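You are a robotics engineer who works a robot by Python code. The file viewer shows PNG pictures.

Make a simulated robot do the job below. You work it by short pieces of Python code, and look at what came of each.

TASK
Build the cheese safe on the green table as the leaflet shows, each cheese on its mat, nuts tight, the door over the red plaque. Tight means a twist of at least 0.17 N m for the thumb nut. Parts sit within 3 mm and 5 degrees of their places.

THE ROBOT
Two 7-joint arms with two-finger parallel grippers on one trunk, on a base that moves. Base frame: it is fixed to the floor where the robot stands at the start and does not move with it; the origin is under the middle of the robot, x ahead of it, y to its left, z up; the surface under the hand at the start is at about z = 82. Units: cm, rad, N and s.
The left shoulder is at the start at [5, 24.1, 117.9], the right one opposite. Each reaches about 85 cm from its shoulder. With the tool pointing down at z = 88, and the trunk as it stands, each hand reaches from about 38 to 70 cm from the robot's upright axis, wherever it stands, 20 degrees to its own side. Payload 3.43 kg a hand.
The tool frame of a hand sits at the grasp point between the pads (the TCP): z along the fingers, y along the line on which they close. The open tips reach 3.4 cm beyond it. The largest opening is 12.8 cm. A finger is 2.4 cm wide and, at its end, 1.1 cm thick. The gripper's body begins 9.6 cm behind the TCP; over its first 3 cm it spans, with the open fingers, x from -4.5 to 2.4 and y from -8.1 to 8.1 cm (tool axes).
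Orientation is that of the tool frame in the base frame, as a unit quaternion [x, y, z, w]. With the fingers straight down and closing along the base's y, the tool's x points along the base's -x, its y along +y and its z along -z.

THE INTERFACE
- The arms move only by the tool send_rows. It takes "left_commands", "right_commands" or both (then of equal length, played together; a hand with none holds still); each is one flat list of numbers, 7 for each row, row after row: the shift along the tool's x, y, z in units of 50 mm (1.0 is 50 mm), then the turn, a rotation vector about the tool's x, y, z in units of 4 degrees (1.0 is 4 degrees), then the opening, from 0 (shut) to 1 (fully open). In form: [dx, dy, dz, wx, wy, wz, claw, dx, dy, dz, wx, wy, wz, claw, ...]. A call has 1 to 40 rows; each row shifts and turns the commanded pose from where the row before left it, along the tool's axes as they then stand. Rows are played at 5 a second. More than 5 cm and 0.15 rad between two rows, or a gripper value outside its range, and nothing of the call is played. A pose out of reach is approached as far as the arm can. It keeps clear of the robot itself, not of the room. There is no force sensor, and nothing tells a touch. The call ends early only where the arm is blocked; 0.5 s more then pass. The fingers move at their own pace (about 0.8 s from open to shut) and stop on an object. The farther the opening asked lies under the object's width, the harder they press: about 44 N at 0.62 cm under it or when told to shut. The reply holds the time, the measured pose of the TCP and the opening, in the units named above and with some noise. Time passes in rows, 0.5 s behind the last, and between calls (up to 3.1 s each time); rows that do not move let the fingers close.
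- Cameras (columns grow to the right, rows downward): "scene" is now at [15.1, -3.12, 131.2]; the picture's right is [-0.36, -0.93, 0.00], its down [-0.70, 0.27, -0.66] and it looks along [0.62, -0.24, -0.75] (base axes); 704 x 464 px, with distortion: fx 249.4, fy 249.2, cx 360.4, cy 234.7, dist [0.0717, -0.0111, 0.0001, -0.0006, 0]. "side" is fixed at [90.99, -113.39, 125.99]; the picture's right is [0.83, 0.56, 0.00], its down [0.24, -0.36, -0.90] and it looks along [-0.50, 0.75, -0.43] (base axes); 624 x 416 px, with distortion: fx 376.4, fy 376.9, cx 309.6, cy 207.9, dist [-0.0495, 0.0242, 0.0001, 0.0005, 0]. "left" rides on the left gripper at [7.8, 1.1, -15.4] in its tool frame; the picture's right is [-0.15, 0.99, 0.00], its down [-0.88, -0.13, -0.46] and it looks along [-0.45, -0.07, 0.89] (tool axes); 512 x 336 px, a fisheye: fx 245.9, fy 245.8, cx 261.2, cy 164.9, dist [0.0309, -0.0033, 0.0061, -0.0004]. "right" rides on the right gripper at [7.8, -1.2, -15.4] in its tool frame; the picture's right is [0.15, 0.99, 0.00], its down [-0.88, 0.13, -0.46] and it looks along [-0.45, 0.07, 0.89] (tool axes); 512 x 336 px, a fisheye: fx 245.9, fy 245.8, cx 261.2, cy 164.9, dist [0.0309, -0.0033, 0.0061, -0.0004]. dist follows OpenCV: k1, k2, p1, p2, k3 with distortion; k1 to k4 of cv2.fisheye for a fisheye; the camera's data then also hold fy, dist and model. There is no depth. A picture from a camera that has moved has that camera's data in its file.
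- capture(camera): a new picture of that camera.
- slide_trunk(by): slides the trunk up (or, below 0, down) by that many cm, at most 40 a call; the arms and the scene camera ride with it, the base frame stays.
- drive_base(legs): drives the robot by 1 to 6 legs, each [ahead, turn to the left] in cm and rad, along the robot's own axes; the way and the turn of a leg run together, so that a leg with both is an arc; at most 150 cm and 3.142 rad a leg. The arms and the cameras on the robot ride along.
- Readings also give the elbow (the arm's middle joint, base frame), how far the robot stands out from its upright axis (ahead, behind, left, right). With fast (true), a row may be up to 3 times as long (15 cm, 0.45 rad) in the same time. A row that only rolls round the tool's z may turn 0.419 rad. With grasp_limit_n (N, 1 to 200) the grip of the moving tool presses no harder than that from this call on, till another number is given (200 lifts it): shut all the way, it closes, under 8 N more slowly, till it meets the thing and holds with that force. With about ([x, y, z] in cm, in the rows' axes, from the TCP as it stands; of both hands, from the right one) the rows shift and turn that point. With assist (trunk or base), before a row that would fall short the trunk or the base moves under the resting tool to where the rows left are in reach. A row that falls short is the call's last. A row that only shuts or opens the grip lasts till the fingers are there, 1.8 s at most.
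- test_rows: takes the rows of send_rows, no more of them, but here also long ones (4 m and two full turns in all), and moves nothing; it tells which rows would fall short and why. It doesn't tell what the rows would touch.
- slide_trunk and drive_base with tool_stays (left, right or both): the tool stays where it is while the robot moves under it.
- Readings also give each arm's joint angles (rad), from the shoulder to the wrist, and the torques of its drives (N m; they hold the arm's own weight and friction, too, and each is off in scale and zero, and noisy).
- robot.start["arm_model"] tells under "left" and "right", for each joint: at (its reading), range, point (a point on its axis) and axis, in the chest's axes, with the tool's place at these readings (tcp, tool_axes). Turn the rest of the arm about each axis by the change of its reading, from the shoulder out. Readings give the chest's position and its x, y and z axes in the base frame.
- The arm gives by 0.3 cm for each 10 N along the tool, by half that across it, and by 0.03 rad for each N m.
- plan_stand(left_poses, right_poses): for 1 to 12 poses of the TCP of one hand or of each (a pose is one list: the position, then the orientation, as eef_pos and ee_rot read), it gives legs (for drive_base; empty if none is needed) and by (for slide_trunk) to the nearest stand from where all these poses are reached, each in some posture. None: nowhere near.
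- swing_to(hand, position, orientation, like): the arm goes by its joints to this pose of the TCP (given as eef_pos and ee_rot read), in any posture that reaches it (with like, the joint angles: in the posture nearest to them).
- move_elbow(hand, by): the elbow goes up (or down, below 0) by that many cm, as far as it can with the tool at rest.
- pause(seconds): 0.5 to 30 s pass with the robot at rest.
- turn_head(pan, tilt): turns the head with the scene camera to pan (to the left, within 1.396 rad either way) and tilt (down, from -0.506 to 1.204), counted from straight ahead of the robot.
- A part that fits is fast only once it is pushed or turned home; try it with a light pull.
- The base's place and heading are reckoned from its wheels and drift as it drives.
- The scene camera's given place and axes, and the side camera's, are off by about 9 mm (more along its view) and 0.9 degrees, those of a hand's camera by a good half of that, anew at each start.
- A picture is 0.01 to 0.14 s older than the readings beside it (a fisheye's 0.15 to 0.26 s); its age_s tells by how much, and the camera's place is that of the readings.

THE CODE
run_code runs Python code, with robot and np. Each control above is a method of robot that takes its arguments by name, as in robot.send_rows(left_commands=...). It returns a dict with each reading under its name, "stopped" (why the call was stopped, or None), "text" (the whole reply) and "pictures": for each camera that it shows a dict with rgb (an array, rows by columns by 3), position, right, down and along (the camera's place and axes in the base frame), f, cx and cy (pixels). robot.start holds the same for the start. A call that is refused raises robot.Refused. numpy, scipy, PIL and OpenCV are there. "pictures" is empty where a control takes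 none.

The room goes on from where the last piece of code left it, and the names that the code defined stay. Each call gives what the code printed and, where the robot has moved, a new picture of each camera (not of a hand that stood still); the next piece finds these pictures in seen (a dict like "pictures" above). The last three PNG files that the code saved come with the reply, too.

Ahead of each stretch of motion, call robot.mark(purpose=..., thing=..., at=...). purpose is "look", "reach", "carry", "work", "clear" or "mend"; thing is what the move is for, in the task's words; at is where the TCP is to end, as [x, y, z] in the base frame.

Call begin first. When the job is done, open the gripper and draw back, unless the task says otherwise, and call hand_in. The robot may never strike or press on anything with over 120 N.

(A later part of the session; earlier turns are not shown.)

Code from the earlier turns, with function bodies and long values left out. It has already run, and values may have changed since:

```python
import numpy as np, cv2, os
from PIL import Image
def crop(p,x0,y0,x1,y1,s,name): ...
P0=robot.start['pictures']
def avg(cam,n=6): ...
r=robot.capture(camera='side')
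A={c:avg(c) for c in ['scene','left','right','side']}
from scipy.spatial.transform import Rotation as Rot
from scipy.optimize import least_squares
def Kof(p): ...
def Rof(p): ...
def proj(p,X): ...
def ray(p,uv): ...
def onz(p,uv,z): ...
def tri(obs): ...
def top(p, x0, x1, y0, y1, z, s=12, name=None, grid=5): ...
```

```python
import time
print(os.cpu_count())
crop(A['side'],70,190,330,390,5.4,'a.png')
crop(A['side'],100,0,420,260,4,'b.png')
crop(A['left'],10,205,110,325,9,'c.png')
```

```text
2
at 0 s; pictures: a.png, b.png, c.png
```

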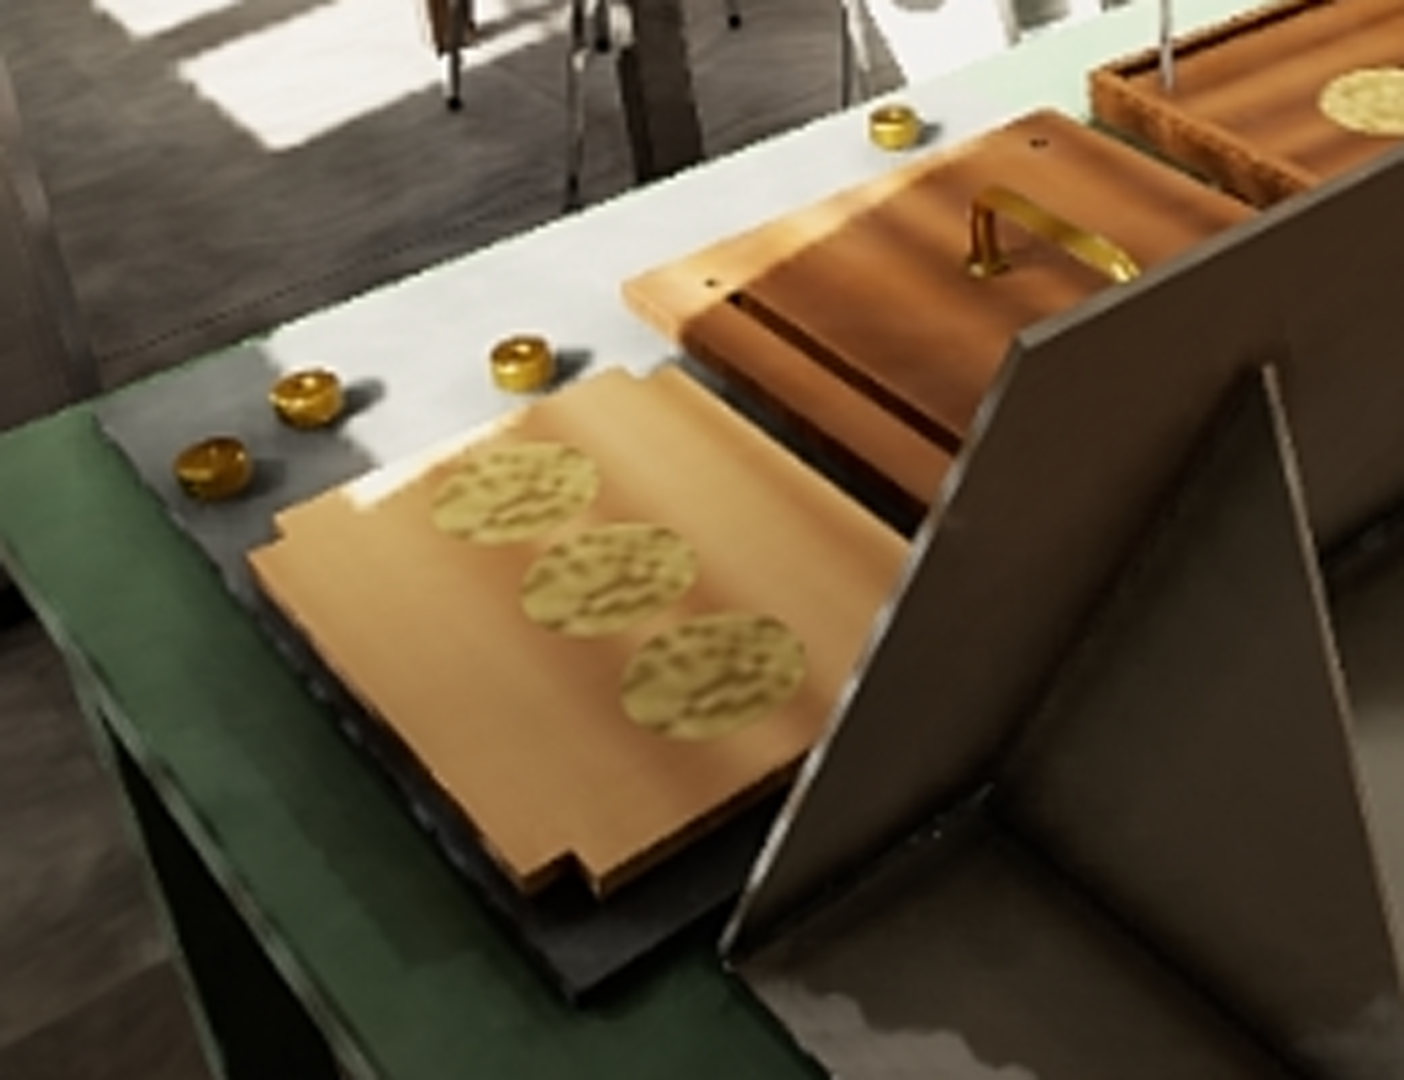

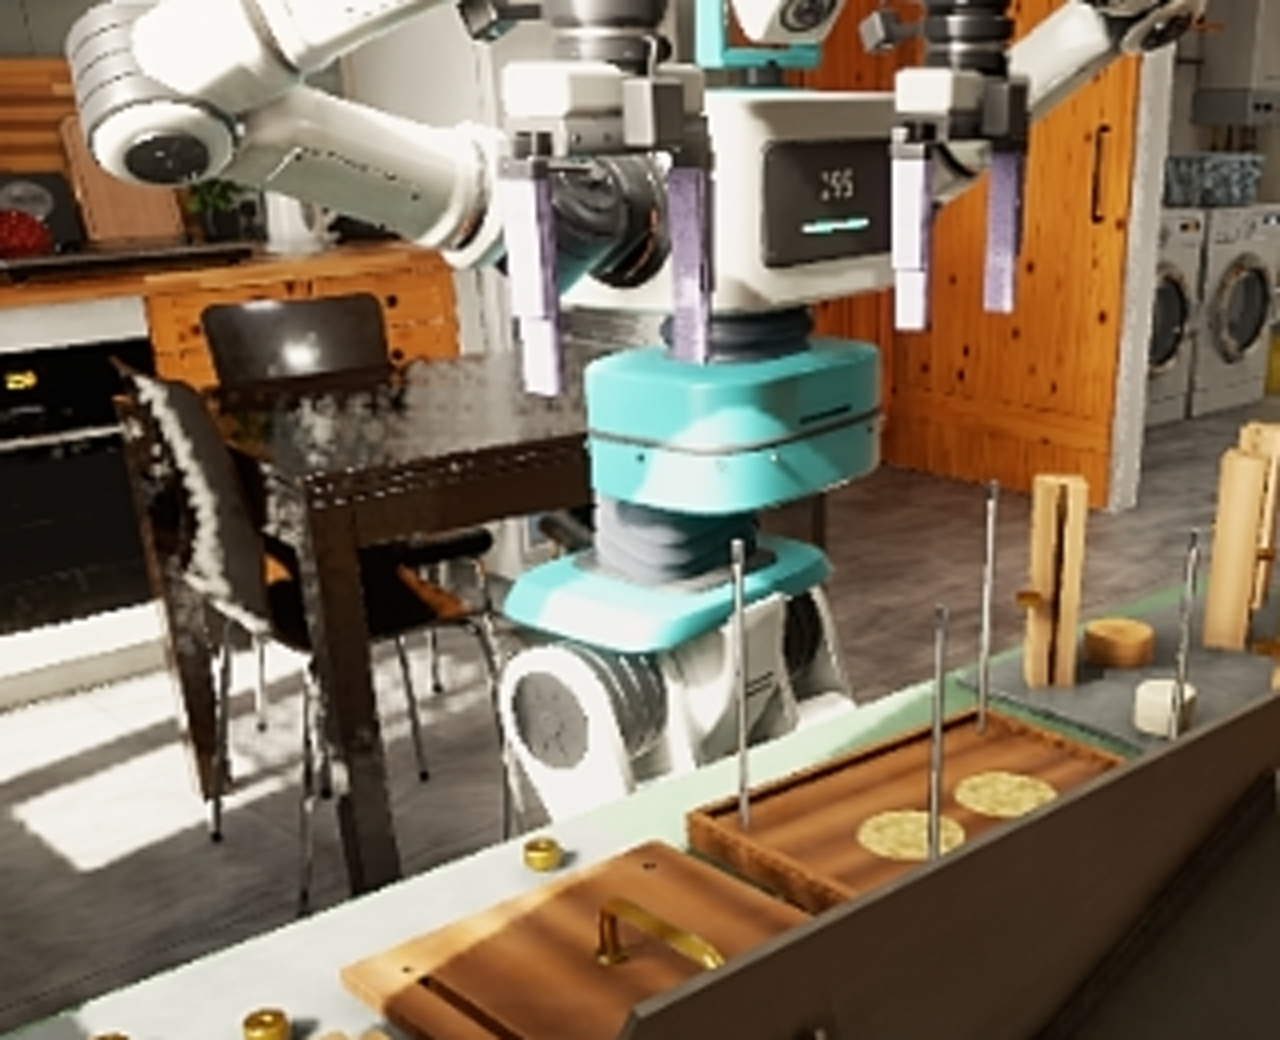

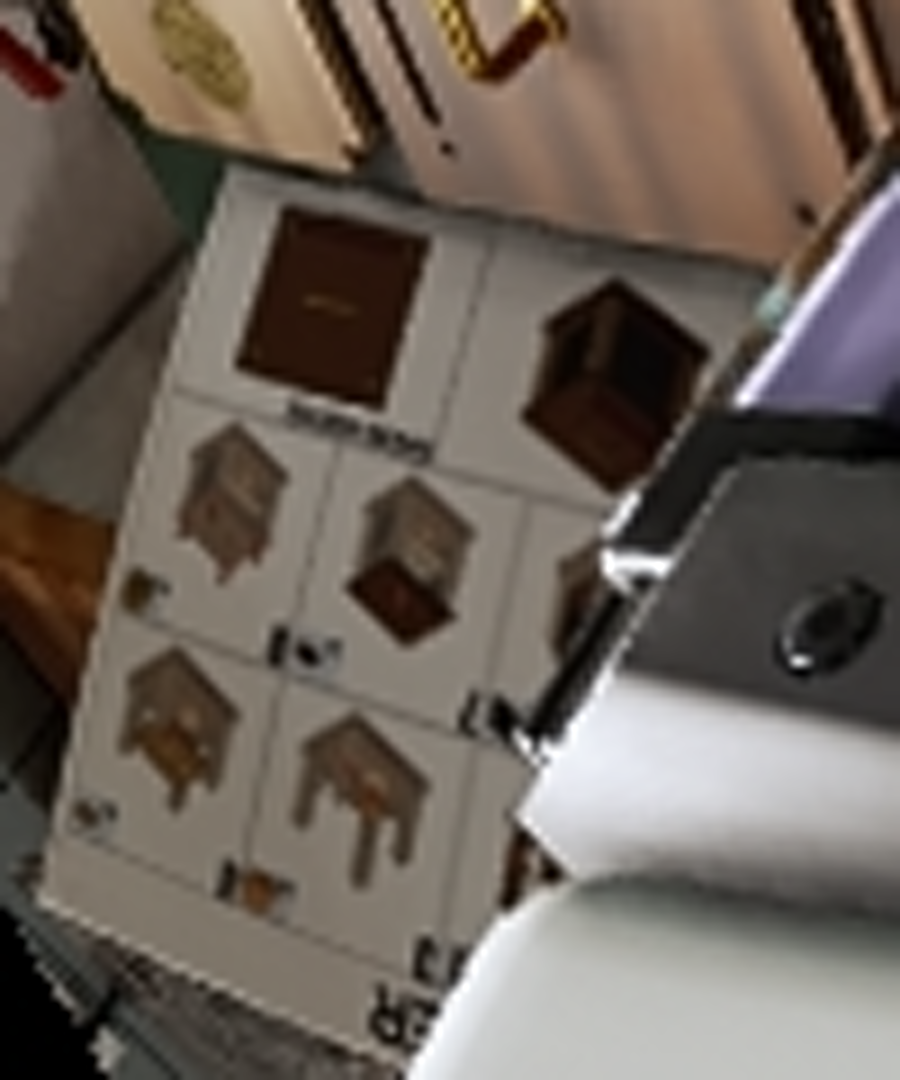

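```python
def gcrop(p,x0,y0,x1,y1,s,name=None,pts=None,lines=None,step=10,gain=1.0,gamma=1.0):
    im=p['rgb'] if isinstance(p,dict) else p
    x0=max(0,int(x0));y0=max(0,int(y0));x1=min(im.shape[1],int(x1));y1=min(im.shape[0],int(y1))
    c=cv2.resize(np.ascontiguousarray(im[y0:y1,x0:x1]),None,fx=s,fy=s,interpolation=cv2.INTER_CUBIC)
    if gain!=1 or gamma!=1: c=np.clip(255*((c/255.)**gamma)*gain,0,255).astype(np.uint8)
    f=lambda uv:((uv[0]-x0+.5)*s-.5,(uv[1]-y0+.5)*s-.5)
    for x in range(-(-x0//step)*step,x1,step):
        u=int(round(f((x,0))[0])); cv2.line(c,(u,0),(u,8),(0,255,255),1); cv2.putText(c,str(x),(u-12,20),0,.4,(0,255,255),1)
        for y in range(-(-y0//step)*step,y1,step):
            v=int(round(f((0,y))[1])); c[max(v,0):v+1,max(u-1,0):u+2]=(0,255,255); c[max(v-1,0):v+2,max(u,0):u+1]=(0,255,255)
    for y in range(-(-y0//step)*step,y1,step):
        v=int(round(f((0,y))[1])); cv2.line(c,(0,v),(8,v),(0,255,255),1); cv2.putText(c,str(y),(10,v+4),0,.4,(0,255,255),1)
    I=lambda uv:tuple(int(round(np.clip(t,-1e4,1e4)*16)) for t in f(uv))
    if lines is not None:
        for L in lines:
            uv=proj(p,np.asarray(L,float))
            for a,b in zip(uv[:-1],uv[1:]): cv2.line(c,I(a),I(b),(0,255,0),1,cv2.LINE_AA,4)
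    if pts is not None:
        for X in pts:
            uv=proj(p,X) if len(X)==3 else X
            cv2.circle(c,I(uv),3*16,(255,0,255),1,cv2.LINE_AA,4)
    if name: Image.fromarray(c).save(name)
    return c
def cp(x0,y0,s): return lambda u,v:np.array([x0+(u+.5)/s-.5,y0+(v+.5)/s-.5])
sd=cp(70,190,5.4); sd2=cp(100,0,4); sd3=cp(330,80,7); sc=cp(360,140,4); sb=cp(80,130,4); rc=cp(40,30,4); lb=cp(220,100,5.5)
OBS={
'roofhA':{'side':sd(711,283),'scene':sc(895,408),'right':rc(320,345)},
'roofhB':{'side':sd(1037,143),'scene':sc(639,443),'right':rc(607,431)},
'roofhC':{'scene':sc(455,212),'right':rc(542,758)},
'roofcA':{'side':sd(622,283),'scene':sc(965,437),'right':rc(290,286)},
'roofcB':{'side':sd(1050,108),'scene':sc(617,485),'right':rc(670,396)},
'n1':{'side':sd(893,117),'scene':sc(768,522),'right':rc(570,293)},
'n2':{'side':sd(521,350),'scene':sc(1025,393),'right':rc(198,303)},
'n3':{'side':sd(305,385),'scene':sc(1185,422),'right':rc(112,218)},
'n4':{'side':sd(213,452),'scene':sc(1212,387),'right':rc(62,238)},
'sm1':{'side':sd(515,492),'scene':sc(987,300),'right':rc(139,414)},
'sm2':{'side':sd(609,579),'right':rc(141,506)},
'sm3':{'side':sd(713,676),'scene':sc(838,186),'right':rc(146,587)},
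'shA':{'side':sd(247,553),'scene':sc(1130,316),'right':rc(47,338)},
'shB':{'side':sd(274,517),'scene':sc(1125,335),'right':rc(66,321)},
'shC':{'side':sd(617,366),'scene':sc(942,358),'right':rc(226,367)},
'shD':{'side':sd(675,364),'right':rc(245,398)},
'shE':{'side':sd(522,880),'right':rc(63,596)},
'shF':{'side':sd(600,878),'scene':sc(868,143),'right':rc(81,620)},
'marA':{'side':sd(92,415),'scene':sc(1368,518),'right':rc(78,84)},
'marB':{'scene':sc(700,620),'right':rc(722,243)},
'baseFR':{'side':sd(1090,75),'scene':sc(582,492),'right':rc(735,403)},
'baseBR':{'scene':sc(422,250),'right':rc(624,737)},
'matR':{'side':sd2(911,834),'scene':sc(350,380),'right':rc(835,637)},
'matL':{'side':sd2(1005,794),'scene':sc(217,393),'right':rc(982,686)},
'rFRb':{'side':sd2(746,825),'scene':sc(513,470),'right':rc(763,466)},
'rFRt':{'side':sd2(738,541),'scene':sc(677,225),'right':rc(708,678)},
'rBRt':{'side':sd2(941,607),'scene':sc(505,41)},
'rBRb':{'scene':sc(400,285),'right':rc(672,710)},
'rFLb':{'side':sd2(982,732),'scene':sc(138,510)},
'rFLt':{'side':sd2(993,483),'right':rc(1255,843)},
'slFR':{'side':sd3(62,628),'scene':sb(1127,768),'left':lb(105,75)},
'slFL':{'scene':sb(234,895),'left':lb(1094,197)},
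'slBR':{'side':sd3(768,875),'scene':sb(1058,290)},
'p1t':{'side':sd3(246,280),'scene':sb(996,479),'left':lb(229,486),'right':None},
'p2t':{'side':sd3(715,360),'scene':sb(915,184)},
'p3t':{'side':sd3(568,234),'left':lb(853,652)},
'p4t':{'side':sd3(605,187),'scene':sb(133,591)},
'c1t':{'side':sd3(350,540),'scene':sb(853,660),'left':lb(464,305)},
'c2t':{'scene':sb(816,425),'left':lb(465,672)},
'w1t':{'side':sd3(430,645),'scene':sb(1028,452),'left':lb(165,565)},
'w2t':{'side':sd3(888,670),'scene':sb(832,308)},
'doorT1':{'side':sd3(828,135),'scene':sb(145,310)},
'doorT2':{'side':sd3(1243,200),'scene':sb(340,62)},
}
for k,o in OBS.items():
    X,e=tri([(A[c],uv) for c,uv in o.items() if uv is not None]); print(k,np.round(X,1),e)
gcrop(A['left'],0,105,220,265,6,'a.png')
```

```text
roofhA [ 33.4 -68.3  84.1] [array([3.5, 2.2]), array([ 5.3, -3.2]), array([ 2.4, -3.1])]
roofhB [ 36.3 -52.1  84.4] [array([2.1, 1.8]), array([ 4.3, -2.9]), array([ 3.4, -2.6])]
roofhC [ 60.2 -57.5  81.9] [array([-0.5, -1.9]), array([ 0.4, -2.4])]
roofcA [ 30.4 -70.2  83.9] [array([4.1, 2.5]), array([ 6.2, -3.1]), array([ 2.1, -3. ])]
roofcB [ 34.3 -49.   84.3] [array([1.8, 2. ]), array([ 5. , -2.6]), array([ 4.1, -1.7])]
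n1 [ 29.5 -54.2  84.6] [array([2.3, 2.1]), array([ 5.3, -2.9]), array([ 3.5, -2.5])]
n2 [ 31.6 -76.1  84.3] [array([3.7, 2.6]), array([ 6.1, -3.5]), array([ 2.4, -2.8])]
n3 [ 27.  -82.1  84.2] [array([4.1, 3.1]), array([ 6.8, -3.7]), array([ 2.1, -2.9])]
n4 [ 28.2 -86.3  84.2] [array([4.7, 3.3]), array([ 7.1, -3.6]), array([ 1.8, -2.6])]
sm1 [ 38.3 -81.6  84.1] [array([3.3, 2.1]), array([ 4. , -3.7]), array([ 2. , -3.4])]
sm2 [ 44.8 -83.1  84.9] [array([1.6, 0.1]), array([-0.9, -0.6])]
sm3 [ 50.5 -83.8  83.9] [array([3.3, 1.8]), array([ 4.1, -3.1]), array([ 2.4, -2.5])]
shA [ 34.2 -88.6  84. ] [array([4.9, 3.1]), array([ 6.1, -4.1]), array([ 2. , -3.3])]
shB [ 33.1 -87.   83.9] [array([5.3, 3.3]), array([ 6.6, -4. ]), array([ 1.8, -3.2])]
shC [ 35.2 -74.6  84.1] [array([3.7, 2.5]), array([ 6.2, -3. ]), array([ 2.6, -2.3])]
shD [ 37.  -73.8  85. ] [array([1.3, 0.1]), array([-0.8, -0.7])]
shE [ 52.8 -92.6  84.9] [array([1.9, 0.1]), array([-0.7, -0.5])]
shF [ 54.1 -90.8  83.9] [array([4.1, 1.9]), array([ 4.1, -4. ]), array([ 2.4, -3.3])]
marA [ 19.6 -86.4  82.3] [array([5.1, 3.5]), array([ 7. , -3.4]), array([ 1., -3.])]
marB [ 27.3 -48.4  80.5] [array([-1.2, -1.4]), array([ 0.1, -1.7])]
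baseFR [ 34.1 -45.9  84.9] [array([1.6, 1.6]), array([ 4.2, -1.6]), array([ 3.1, -1.1])]
baseBR [ 56.9 -52.   82.4] [array([-0.5, -1.9]), array([ 0.3, -2.4])]
matR [ 46.7 -39.3  84.3] [array([0.4, 1.7]), array([ 2.5, -2.8]), array([ 3.8, -1.6])]
matL [ 48.7 -30.9  84.4] [array([-0.1,  1.8]), array([ 1.8, -3. ]), array([ 3.6, -1.4])]
rFRb [ 37.3 -44.1  84.3] [array([1. , 1.8]), array([ 3.5, -2.8]), array([ 4. , -1.7])]
rFRt [ 37.2 -44.  102.7] [array([0.8, 2.5]), array([ 5.2, -4.5]), array([ 4.9, -1.9])]
rBRt [ 52.  -46.1 102.3] [array([-0.4,  0.1]), array([-0.4, -0.2])]
rBRb [ 55.2 -49.2  81.4] [array([-0.6, -1.9]), array([ 0.3, -2.3])]
rFLb [ 41.7 -21.4  84.7] [array([ 0.1, -0. ]), array([0.1, 0.1])]
rFLt [ 42.6 -23.5 103.3] [array([-0.9,  1. ]), array([1. , 2.1])]
slFR [ 33.4 -10.3  83.9] [array([ 1. , -0.1]), array([-0.3, -0.9]), array([-1.3, -2.2])]
slFL [42.7 27.5 84. ] [array([-2.8, -0.8]), array([-1.5, -1. ])]
slBR [ 68.7 -18.4  83.2] [array([-1.2,  0.7]), array([-0.8, -1. ])]
p1t [ 39.9  -7.  100.5] [array([0.1, 0.1]), array([-2.1, -2.2]), array([-1.9, -2.9])]
p2t [61.1 -8.7 99.9] [array([-1.4,  1.4]), array([-1.5, -2.2])]
p3t [ 48.5  10.1 100.8] [array([ 0.4, -0.4]), array([-0.5, -0.9])]
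p4t [ 45.8  21.7 100.6] [array([-0.9,  1. ]), array([-2.9, -2.5])]
c1t [42.4  0.9 86.8] [array([-0.1,  0.2]), array([-1.8, -2. ]), array([-1.3, -2.1])]
c2t [68.7  0.9 75.9] [array([-1.8, -0.6]), array([-1.6, -0.9])]
w1t [ 51.7 -11.1  87. ] [array([0.2, 0. ]), array([-1. , -1.3]), array([-0.9, -1.8])]
w2t [68.6 -2.8 86.6] [array([-1.2,  1. ]), array([-1.1, -1.4])]
doorT1 [ 56.8  21.3 104.2] [array([-1. ,  1.4]), array([-3.1, -3.1])]
doorT2 [ 76.1  17.  103.8] [array([-1.4,  2.1]), array([-2.6, -3.5])]
at 0 s; pictures: a.png
```

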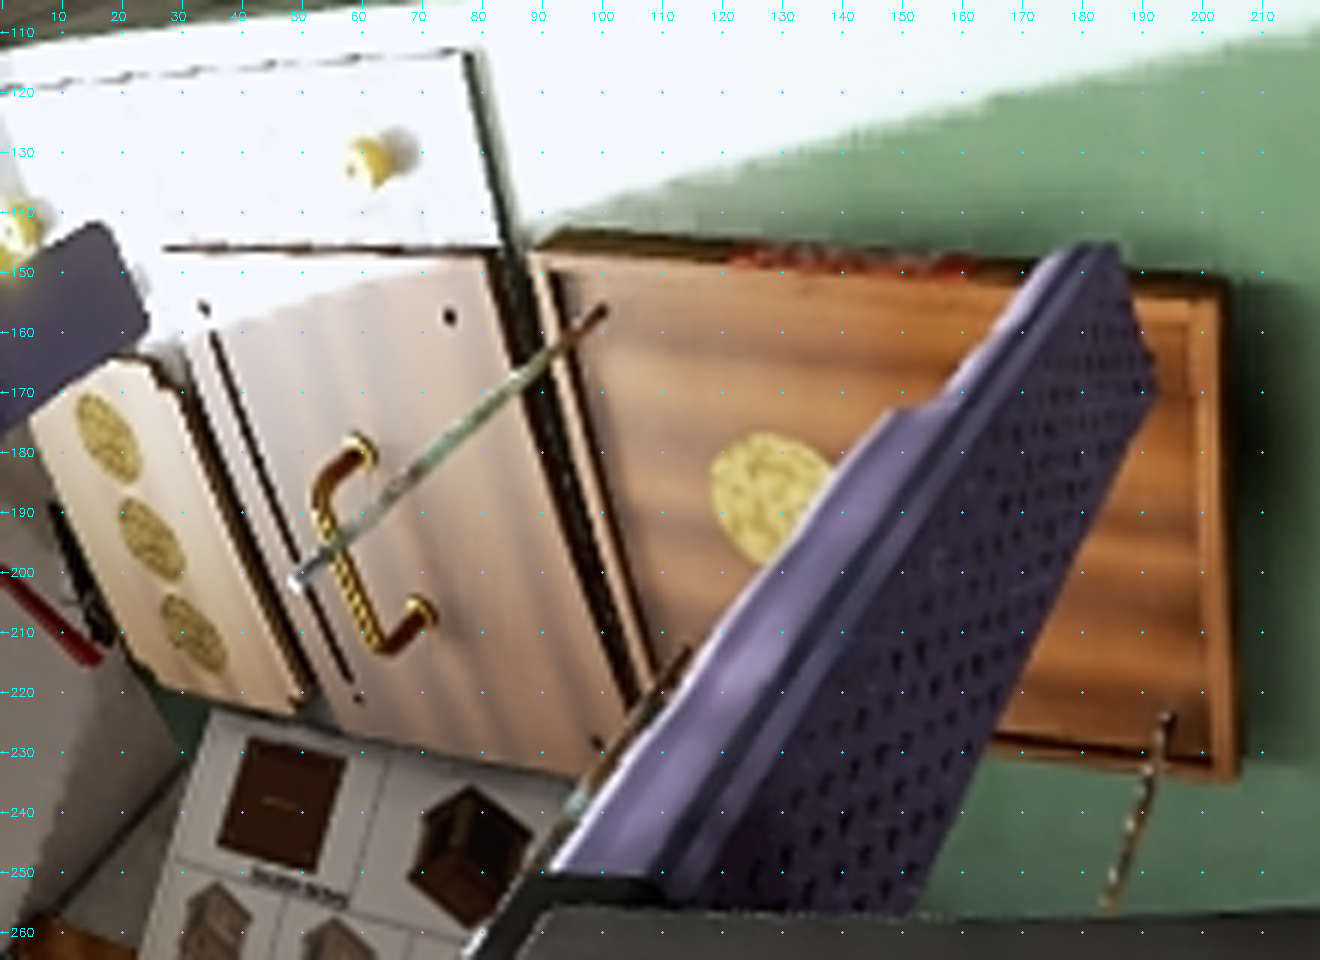

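```python
la=cp(0,105,6)
for k,uv in {'roofhA':la(204,307),'roofhB':la(450,317),'roofhC':la(597,742),'roofcA':la(163,250),'roofcB':la(488,252),'n1':la(358,166),'sm1':la(108,438),'sm2':la(152,538),'sm3':la(194,634),'marB':la(465,52),'baseFR':la(528,252),'rFRb':la(606,309),'rFRt':la(293,584),'rBRt':la(573,803),'rBRb':la(690,650)}.items(): OBS[k]['left']=uv
OBS['roofhD']={'scene':sc(660,188),'left':la(358,698)}
OBS['rBLb']={'scene':sc(87,305),'left':la(1168,713),'right':rc(1020,818)}
OBS['baseFL']={'scene':sc(103,545),'left':la(1220,298)}
OBS['baseBL']={'scene':sc(42,284),'left':la(1236,779)}
OBS['p1t']['right']=None
def corr(p,d):
    q=dict(p); R=Rof(p); q['position']=p['position']+R@d[:3]; R2=R@Rot.from_rotvec(d[3:6]).as_matrix()
    q['right'],q['down'],q['along']=R2.T; return q
cams=['scene','side','left','right']; keys=list(OBS)
X0=np.array([tri([(A[c],uv) for c,uv in OBS[k].items() if uv is not None])[0] for k in keys])
sig={'scene':(.55,.009),'side':(.55,.009),'left':(.3,.005),'right':(.3,.005)}
def res(x):
    C={c:corr(A[c],x[6*i:6*i+6]) for i,c in enumerate(cams)}; X=x[24:].reshape(-1,3); r=[]
    for c in cams:
        idx=[j for j,k in enumerate(keys) if OBS[k].get(c) is not None]
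        r.append((proj(C[c],X[idx])-np.array([OBS[keys[j]][c] for j in idx])).ravel()/.4)
    for i,c in enumerate(cams): r+= [x[6*i:6*i+3]/sig[c][0],x[6*i+3:6*i+6]/sig[c][1]]
    return np.concatenate(r)
s=least_squares(res,np.r_[np.zeros(24),X0.ravel()],loss='soft_l1')
D0={c:s.x[6*i:6*i+6] for i,c in enumerate(cams)}
AC={c:corr(A[c],D0[c]) for c in cams}
for c in cams: print(c,np.round(D0[c][:3],2),np.round(np.degrees(D0[c][3:]),2))
PT={}
for k,X in zip(keys,s.x[24:].reshape(-1,3)):
    PT[k]=X; print(k,np.round(X,2),[np.round(proj(AC[c],X)-uv,1).tolist() for c,uv in OBS[k].items() if uv is not None])
d=lambda a,b:round(np.linalg.norm(PT[a]-PT[b]),2)
print('roof holes',d('roofhA','roofhB'),d('roofhB','roofhC'),d('roofhC','roofhD'),d('roofhA','roofhD'),'rods',d('rFRb','rFLb'),d('rFRb','rBRb'),d('rFLb','rBLb'))
print('shelf',d('shA','shD'),d('shB','shC'),d('shA','shE'),d('shB','shF'))
```

```text
scene [-0.4  -0.15 -0.67] [ 0.64  0.4  -0.34]
side [-0.02  0.54  0.01] [-0.39  0.4  -0.19]
left [-0.55 -0.06  0.61] [-0.09  0.12 -0.22]
right [ 0.29  0.11 -0.34] [0.13 0.13 0.19]
roofhA [ 33.93 -68.97  83.81] [[0.5, 0.0], [0.0, -0.1], [-0.3, -0.2], [0.1, -0.1]]
roofhB [ 36.92 -52.61  83.98] [[0.4, -0.0], [0.2, -0.1], [-0.1, -0.2], [0.1, -0.0]]
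roofhC [ 59.06 -56.68  83.99] [[0.2, 0.0], [0.0, 0.0], [0.2, 0.0]]
roofcA [ 30.9  -70.76  83.63] [[1.1, 0.1], [0.1, 0.3], [-0.1, -0.1], [-0.3, 0.2]]
roofcB [ 34.82 -49.38  83.75] [[-0.0, 0.2], [1.0, 0.4], [0.5, 0.3], [-0.0, 0.6]]
n1 [ 29.99 -54.65  84.09] [[0.1, 0.2], [0.1, 0.3], [0.3, -0.0], [-0.5, 0.8]]
n2 [ 32.07 -76.68  84.09] [[-0.0, 0.0], [0.1, -0.0], [0.2, 0.1]]
n3 [ 27.42 -82.64  84.08] [[-0.2, -0.1], [-0.1, -0.1], [0.1, -0.0]]
n4 [ 28.66 -86.88  84.12] [[-0.0, -0.0], [0.0, 0.2], [-0.1, 0.2]]
sm1 [ 39.02 -82.29  84.06] [[-0.3, -0.1], [-1.8, -0.5], [-0.1, -0.1], [0.1, -0.5]]
sm2 [ 45.23 -83.43  84.01] [[-0.1, -0.0], [0.1, 0.0], [0.0, 0.0]]
sm3 [ 51.32 -84.61  84.01] [[-0.1, -0.0], [0.0, 0.1], [-0.0, 0.4], [0.1, -0.2]]
shA [ 34.65 -89.28  84.04] [[0.0, 0.0], [-0.1, -0.3], [-0.0, -0.4]]
shB [ 33.59 -87.57  83.88] [[0.7, 0.2], [0.3, -0.3], [-0.1, -0.3]]
shC [ 35.77 -75.22  83.96] [[0.2, 0.1], [0.9, 0.3], [0.1, 0.5]]
shD [ 37.4  -73.99  84.02] [[-0.3, -0.0], [0.3, 0.2]]
shE [ 53.24 -92.87  84.12] [[-0.0, -0.0], [0.1, 0.0]]
shF [ 54.84 -91.62  84.07] [[0.1, 0.0], [0.1, -0.6], [0.2, -0.4]]
marA [ 19.9  -86.97  82.28] [[-0.1, -0.2], [-0.6, 0.1], [-1.2, -0.3]]
marB [ 27.02 -47.73  82.65] [[-0.1, -0.2], [0.0, -0.4], [0.0, 0.1]]
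baseFR [ 34.82 -46.32  84.41] [[0.1, -0.3], [0.2, 0.7], [-1.0, 1.5], [0.7, -0.3]]
baseBR [ 56.05 -51.32  84.33] [[-0.0, -0.1], [0.0, -0.0]]
matR [ 47.46 -39.67  83.78] [[-0.2, 0.1], [-0.0, -0.1], [0.1, 0.0]]
matL [ 49.5  -31.04  83.85] [[-0.4, 0.1], [-0.3, -0.3], [0.0, -0.1]]
rFRb [ 37.96 -44.47  83.71] [[-0.3, 0.2], [-0.1, 0.0], [0.2, 0.2], [-0.2, -0.0]]
rFRt [ 37.86 -44.43 102.34] [[-0.2, -0.4], [-0.1, -0.2], [-0.2, -0.0], [0.6, -0.3]]
rBRt [ 53.91 -48.22 102.04] [[-0.1, 0.0], [-0.5, 0.8], [-16.3, 25.0]]
rBRb [ 54.39 -48.65  83.24] [[-0.1, -0.1], [-0.0, 0.1], [-0.0, -0.3]]
rFLb [ 43.   -22.27  83.9 ] [[-0.1, 0.0], [-0.1, -0.0]]
rFLt [ 43.16 -22.62 102.36] [[0.2, -0.2], [-0.1, -0.1]]
slFR [ 34.22 -10.74  82.75] [[-0.0, 0.1], [-0.0, -0.3], [0.0, -0.2]]
slFL [43.17 27.57 83.37] [[0.1, 0.1], [0.2, 0.1]]
slBR [ 70.03 -19.14  82.84] [[0.1, -0.1], [0.1, 0.1]]
p1t [40.92 -7.33 99.44] [[0.1, -0.0], [0.0, -0.0], [0.0, -0.1]]
p2t [62.4  -9.01 99.48] [[0.1, -0.1], [0.1, 0.1]]
p3t [49.41 10.11 99.68] [[0.3, -0.3], [-0.1, -0.2]]
p4t [46.77 22.53 99.57] [[-0.1, 0.1], [-0.0, -0.0]]
c1t [43.38  0.68 85.67] [[-0.5, 0.2], [-0.1, -0.7], [0.1, -0.2]]
c2t [ 6.183e+01 -3.000e-02  8.386e+01] [[-0.4, -0.1], [-0.4, -0.2]]
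w1t [ 52.73 -11.53  86.13] [[0.1, -0.1], [-0.1, 0.7], [-0.2, 0.3]]
w2t [69.9  -3.06 86.09] [[0.0, -0.0], [0.0, 0.0]]
doorT1 [ 57.79  21.99 103.51] [[0.0, -0.1], [0.0, 0.0]]
doorT2 [ 77.25  17.37 103.34] [[-0.1, 0.3], [-0.0, -0.2]]
roofhD [ 55.35 -71.62  84.74] [[0.0, -0.1], [0.1, -0.1]]
rBLb [ 59.45 -26.55  83.69] [[0.2, 1.2], [0.0, 1.0], [0.0, -0.0]]
baseFL [ 40.31 -18.6   86.12] [[0.0, -0.0], [0.0, -0.0]]
baseBL [ 62.78 -24.49  83.93] [[0.0, -0.0], [0.0, -0.0]]
roof holes 16.64 22.51 15.4 21.6 rods 22.77 16.97 16.99
shelf 15.53 12.54 18.93 21.64
at 0 s; pictures: none, as the robot has not moved
```

```python
AM=robot.start['arm_model']
def rodr(a,t):
    K=np.array([[0,-a[2],a[1]],[a[2],0,-a[0]],[-a[1],a[0],0]]); return np.eye(3)+np.sin(t)*K+(1-np.cos(t))*K@K
ARM={}
for h in AM:
    m=AM[h]; ax=np.array(m['axis']); ax/=np.linalg.norm(ax,axis=1)[:,None]
    R=np.array(m['tool_axes']).T; u,s_,vt=np.linalg.svd(R)
    ARM[h]=dict(at=np.array(m['at']),ax=ax,pt=np.array(m['point']),tcp=np.array(m['tcp']),R=u@vt,rng=np.array(m['range']))
def fk(h,q,full=False):
    m=ARM[h]; R=np.eye(3); t=np.zeros(3); pts=[];axs=[]
    for i in range(7):
        pts.append(R@m['pt'][i]+t); axs.append(R@m['ax'][i])
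        Ri=rodr(m['ax'][i],q[i]-m['at'][i]); t=t+R@(m['pt'][i]-Ri@m['pt'][i]); R=R@Ri
    p=R@m['tcp']+t; Rt=R@m['R']
    return (p,Rt,np.array(pts),np.array(axs)) if full else (p,Rt)
def ik(h,p,R,q0,it=60,mid=0.0):
    m=ARM[h]; q=np.array(q0,float); lo,hi=m['rng'].T; lo=lo+.03; hi=hi-.03
    for i in range(it):
        pp,RR,pts,axs=fk(h,q,True)
        e=np.r_[(p-pp)/20,Rot.from_matrix(R@RR.T).as_rotvec()]
        J=np.vstack([np.cross(axs,pp-pts).T/20,axs.T])
        w=np.ones(7)
        for k in range(2):
            Jw=J*w; Ji=Jw.T@np.linalg.inv(Jw@Jw.T+1e-3*np.eye(6)); dq=w*(Ji@e)
            if mid: 
                g=-mid*((q-(lo+hi)/2)/((hi-lo)/2))**5; dq+=w*((np.eye(7)-Ji@Jw)@g)
            bad=((q+dq<lo)&(dq<0))|((q+dq>hi)&(dq>0))
            if not bad.any(): break
            w[bad]=0.02
        n=np.abs(dq).max(); dq*=min(1,.3/max(n,1e-9)); q=np.clip(q+dq,lo,hi)
        if np.linalg.norm(e)<1e-4 and (not mid or i>15): break
    pp,RR=fk(h,q); return q,np.linalg.norm(p-pp),np.linalg.norm(Rot.from_matrix(R@RR.T).as_rotvec())
def Rz(a): return Rot.from_euler('z',a,degrees=True).as_matrix()
RD=np.diag([-1.,1,-1])
def down(yaw): return Rz(yaw)@RD
for h in ARM:
    m=ARM[h]; print(h,np.linalg.norm(m['pt'][3]-m['pt'][1]),np.linalg.norm(m['pt'][5]-m['pt'][3]),np.linalg.norm(m['tcp']-m['pt'][5]))
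    qs=m['at'].copy(); best=0
    for q4 in np.linspace(.035,2.5,50):
        qs[3]=q4; _,_,pts,_=fk(h,qs,True); best=max(best,np.linalg.norm(pts[5]-pts[1]))
    print('max shoulder-wrist',best)
    print(np.round(fk(h,np.zeros(7),True)[2],1),np.round(fk(h,np.zeros(7),True)[3],2),np.round(fk(h,np.zeros(7))[1],2))
def Q(R): return Rot.from_matrix(R).as_quat().tolist()
LP=[[46.8,22.5,98]+Q(down(0)),[67.5,19.7,102]+Q(down(-13)),[59.5,-26.5,120]+Q(down(-13)),[54.2,-48.4,120]+Q(down(-13)),[38,-44.4,120]+Q(down(-13)),[70,-3,85]+Q(down(-13)),[40.5,-33.4,124]+Q(down(-103))]
RP=[[46,-62,88]+Q(down(-13)),[28.7,-86.9,86]+Q(down(-13)),[45,-83,87]+Q(down(-13)),[59.5,-26.5,104]+Q(down(-13)),[48.5,-35.4,108]+Q(down(-103))]
print(robot.plan_stand(left_poses=LP,right_poses=RP)['text'])
print(robot.plan_stand(left_poses=LP)['text'])
```

```text
left 31.062551408408165 30.06961423098075 23.60002754235681
max shoulder-wrist 61.13197873372019
[[  5.   17.7   0. ]
 [  5.   24.1   0. ]
 [  5.   24.1  -9.3]
 [  7.   24.1 -31. ]
 [  5.   24.1 -40.6]
 [  5.   24.1 -61. ]
 [  5.   24.1 -66.5]] [[ 0. -1.  0.]
 [ 1.  0.  0.]
 [ 0. -0.  1.]
 [-0. -1. -0.]
 [ 0. -0.  1.]
 [ 0. -1. -0.]
 [ 0. -0.  1.]] [[-1.  0. -0.]
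 [ 0.  1.  0.]
 [ 0.  0. -1.]]
right 31.061592039043973 30.067342749235426 23.600010593217963
max shoulder-wrist 61.1287763148031
[[  5.  -17.7   0. ]
 [  5.  -24.1   0. ]
 [  5.  -24.1  -9.3]
 [  7.  -24.1 -31. ]
 [  5.  -24.1 -40.6]
 [  5.  -24.1 -61. ]
 [  5.  -24.1 -66.5]] [[ 0. -1.  0.]
 [-1.  0.  0.]
 [ 0. -0. -1.]
 [ 0. -1.  0.]
 [-0. -0. -1.]
 [ 0. -1.  0.]
 [-0. -0. -1.]] [[-1. -0. -0.]
 [-0.  1. -0.]
 [ 0. -0. -1.]]
legs: None
by: None
legs: [[0.0, -0.785], [10.61, 0.0], [0.0, -0.785]]
by: 0.0
at 0 s; pictures: scene, side
```

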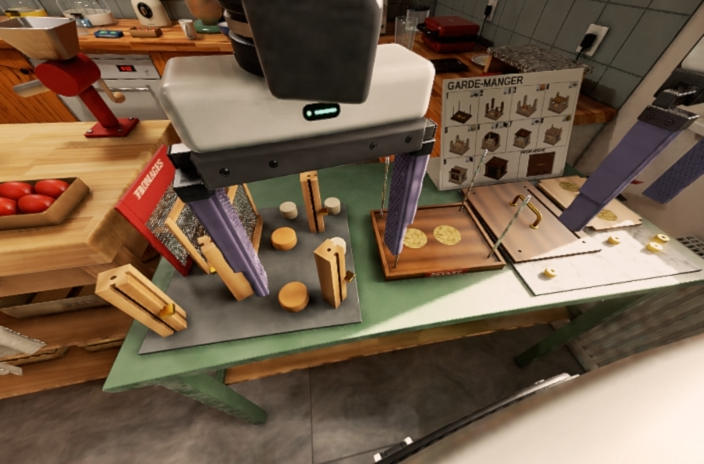

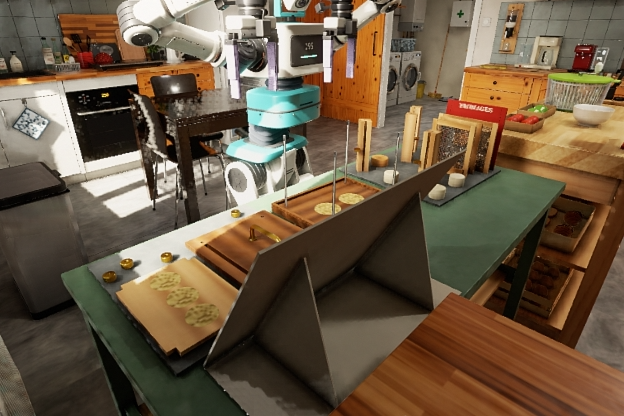

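```python
TH=np.radians(-9.8); Tu=np.array([np.cos(TH),np.sin(TH)]); Tv=np.array([-np.sin(TH),np.cos(TH)])
Lk={'P1':[40.9,-7.3,98],'P1u':[40.9,-7.3,112],'P2':[62.4,-9,98],'P3':[49.4,10.1,98],'P4':[46.8,22.5,98],'P4u':[46.8,22.5,112],'c1':[43.4,.7,86.5],'w2':[69.9,-3,86.5],'w3':[68,-15,86.5],'pan':[66,15,99],'door':[67.5,19.7,103],'dooru':[67.5,19.7,112],
'FL':[43.1,-22.4,119],'FR':[37.9,-44.4,119],'BR':[54.2,-48.4,119],'BL':[59.4,-26.5,119],'BRd':[54.2,-48.4,100],'FLd':[43.1,-22.4,100],'matR':[47.5,-39.7,87.5],'doorp':[40.5,-33.4,121],'doorpd':[40.5,-33.4,104]}
Rk={'roof':[46,-62,88],'n1':[30,-54.6,86.2],'n4':[28.7,-86.9,86.2],'shelf':[45,-83,87],'shelfF':[55,-87,87],'BL':[59.4,-26.5,105],'FL':[43.1,-22.4,105],'FR':[37.9,-44.4,105],'roofp':[48.5,-35.4,108]}
def swd(h,P,u,v,hd,zc):
    o=u*Tu+v*Tv; R=Rz(hd); sh=np.r_[o,zc]+R@np.array([5,24.1 if h=='left' else -24.1,0])
    return np.linalg.norm(np.array(P)+[0,0,23.6]-sh)
for u in [8,11,14,17]:
  out=[]
  for v in np.arange(-36,-14,2):
    for hd in np.arange(-30,11,5):
        dl={k:swd('left',P,u,v,hd,121) for k,P in Lk.items()}; dr={k:swd('right',P,u,v,hd,121) for k,P in Rk.items()}
        out.append((round(max(max(dl.values()),max(dr.values())),1),v,hd,max(dl,key=dl.get),round(max(dl.values()),1),max(dr,key=dr.get),round(max(dr.values()),1),round(min(dl.values()),1),round(min(dr.values()),1)))
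  out.sort(); print(u,out[:4])
# robot body extents from the pictures
print(np.round(tri([(AC['left'],(232,24)),(AC['right'],(341,48))])[0],1),np.round(tri([(AC['left'],(312,14)),(AC['right'],(400,66))])[0],1))
crop(A['right'],290,0,512,130,6,'a.png'); crop(A['left'],170,0,380,60,6,'b.png')
```

```text
8 [(np.float64(63.4), np.int64(-28), np.int64(-10), 'BR', np.float64(63.4), 'BL', np.float64(62.2), np.float64(28.7), np.float64(28.5)), (np.float64(63.8), np.int64(-30), np.int64(-10), 'dooru', np.float64(63.8), 'BL', np.float64(63.4), np.float64(29.0), np.float64(28.8)), (np.float64(64.2), np.int64(-28), np.int64(-15), 'BR', np.float64(61.5), 'BL', np.float64(64.2), np.float64(26.7), np.float64(30.4)), (np.float64(64.5), np.int64(-26), np.int64(-10), 'BR', np.float64(64.5), 'shelfF', np.float64(62.8), np.float64(28.5), np.float64(28.3))]
11 [(np.float64(61.1), np.int64(-28), np.int64(-10), 'BR', np.float64(61.1), 'BL', np.float64(59.9), np.float64(25.7), np.float64(25.8)), (np.float64(61.5), np.int64(-30), np.int64(-10), 'dooru', np.float64(61.5), 'BL', np.float64(61.1), np.float64(26.1), np.float64(26.1)), (np.float64(61.7), np.int64(-28), np.int64(-15), 'BR', np.float64(59.3), 'BL', np.float64(61.7), np.float64(23.8), np.float64(27.7)), (np.float64(61.9), np.int64(-26), np.int64(-15), 'BR', np.float64(60.5), 'shelfF', np.float64(61.9), np.float64(23.5), np.float64(27.5))]
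14 [(np.float64(58.9), np.int64(-28), np.int64(-10), 'BR', np.float64(58.9), 'BL', np.float64(57.5), np.float64(22.8), np.float64(23.1)), (np.float64(59.2), np.int64(-26), np.int64(-15), 'BR', np.float64(58.3), 'shelfF', np.float64(59.2), np.float64(20.5), np.float64(24.8)), (np.float64(59.3), np.int64(-30), np.int64(-10), 'dooru', np.float64(59.3), 'BL', np.float64(58.8), np.float64(23.2), np.float64(23.5)), (np.float64(59.4), np.int64(-28), np.int64(-15), 'BR', np.float64(57.1), 'BL', np.float64(59.4), np.float64(20.8), np.float64(25.0))]
17 [(np.float64(56.6), np.int64(-26), np.int64(-15), 'BR', np.float64(56.3), 'shelfF', np.float64(56.6), np.float64(17.5), np.float64(22.2)), (np.float64(56.8), np.int64(-28), np.int64(-10), 'BR', np.float64(56.8), 'BL', np.float64(55.3), np.float64(19.8), np.float64(20.6)), (np.float64(57.1), np.int64(-30), np.int64(-10), 'dooru', np.float64(57.1), 'BL', np.float64(56.6), np.float64(20.3), np.float64(21.0)), (np.float64(57.1), np.int64(-28), np.int64(-15), 'BR', np.float64(55.0), 'BL', np.float64(57.1), np.float64(17.9), np.float64(22.4))]
[ 12.9 -13.3  41.3] [12.6 14.8 36.5]
at 0 s; pictures: a.png, b.png
```

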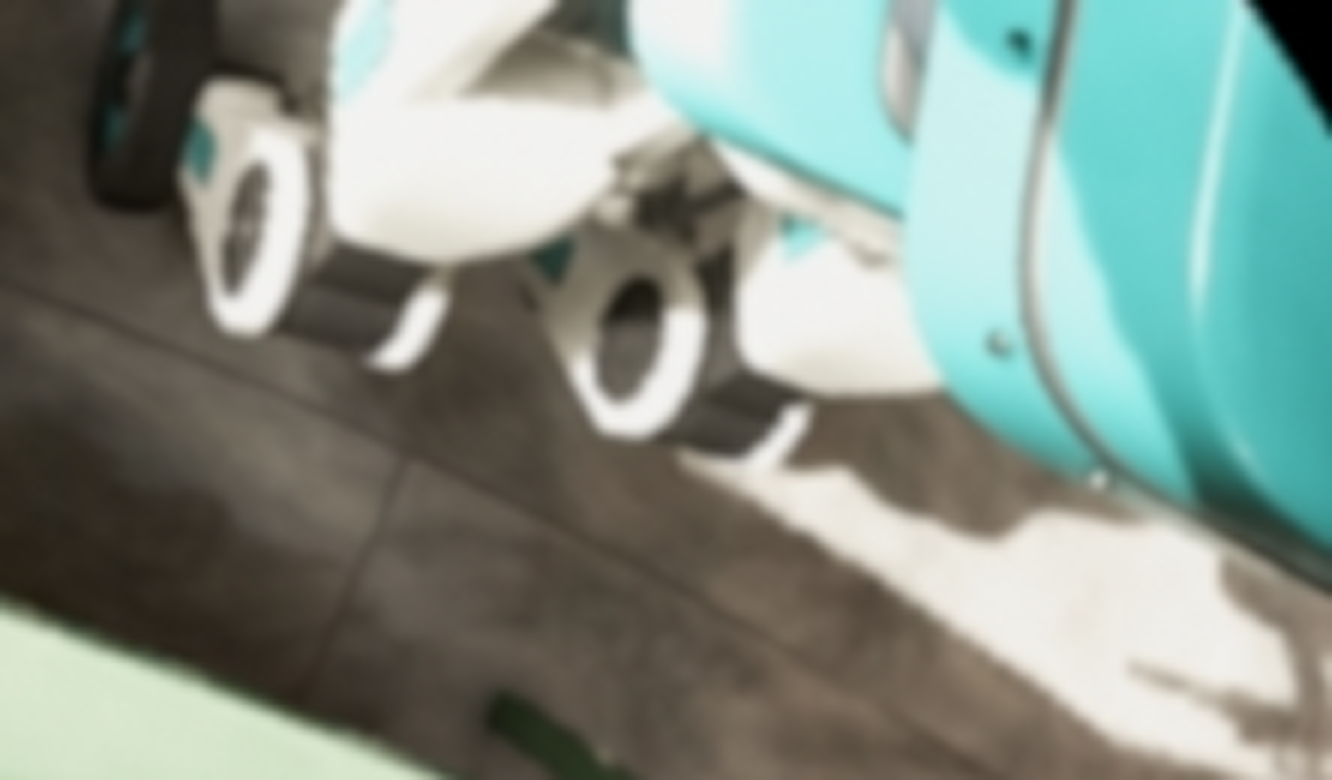

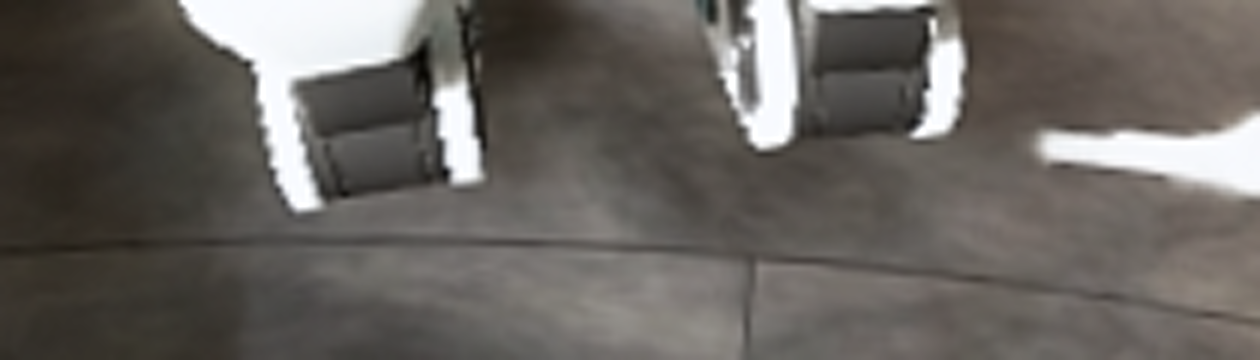

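```python
gcrop(A['side'],100,280,230,385,10,'a.png',gamma=.55)
# leaflet plane
lf=cp(425,55,7)
TL,TR,BR_,BL_=lf(128,172),lf(1112,90),lf(965,845),lf(103,945)
S=AC['scene']
bl=onz(S,BL_,82.2); br=onz(S,BR_,82.2); print(bl,br,np.linalg.norm(bl-br))
tl,e=tri([(S,TL),(AC['side'],(464,152))]); tr,e2=tri([(S,TR),(AC['side'],(259,252))]); print(tl,e,tr,e2)
S24=avg('scene',16)
W,H=1400,1250
g=np.stack(np.meshgrid(np.linspace(-.02,1.02,W),np.linspace(-.02,1.02,H)),-1)
X=(tl*(1-g[...,:1])+tr*g[...,:1])*(1-g[...,1:])+(bl*(1-g[...,:1])+br*g[...,:1])*g[...,1:]
uv=proj(S,X).astype(np.float32)
im=cv2.remap(S24['rgb'],uv[...,0],uv[...,1],cv2.INTER_LANCZOS4).astype(float)
im=im+1.0*(im-cv2.GaussianBlur(im,(0,0),9))
Image.fromarray(np.clip(255*(np.clip(im,0,255)/175)**.7,0,255).astype(np.uint8)).save('b.png')
```

```text
[ 65.87609089 -49.69232267  82.2       ] [ 57.8306896  -90.82353252  82.2       ] 41.910677712673156
[ 80.08490623 -52.38651144 108.06793269] [array([0.5, 1.5]), array([ 1.9, -1.9])] [ 72.56937622 -93.41874493 108.1716068 ] [array([-0.1,  0. ]), array([-0.4, -0.1])]
at 0 s; pictures: a.png, b.png
```

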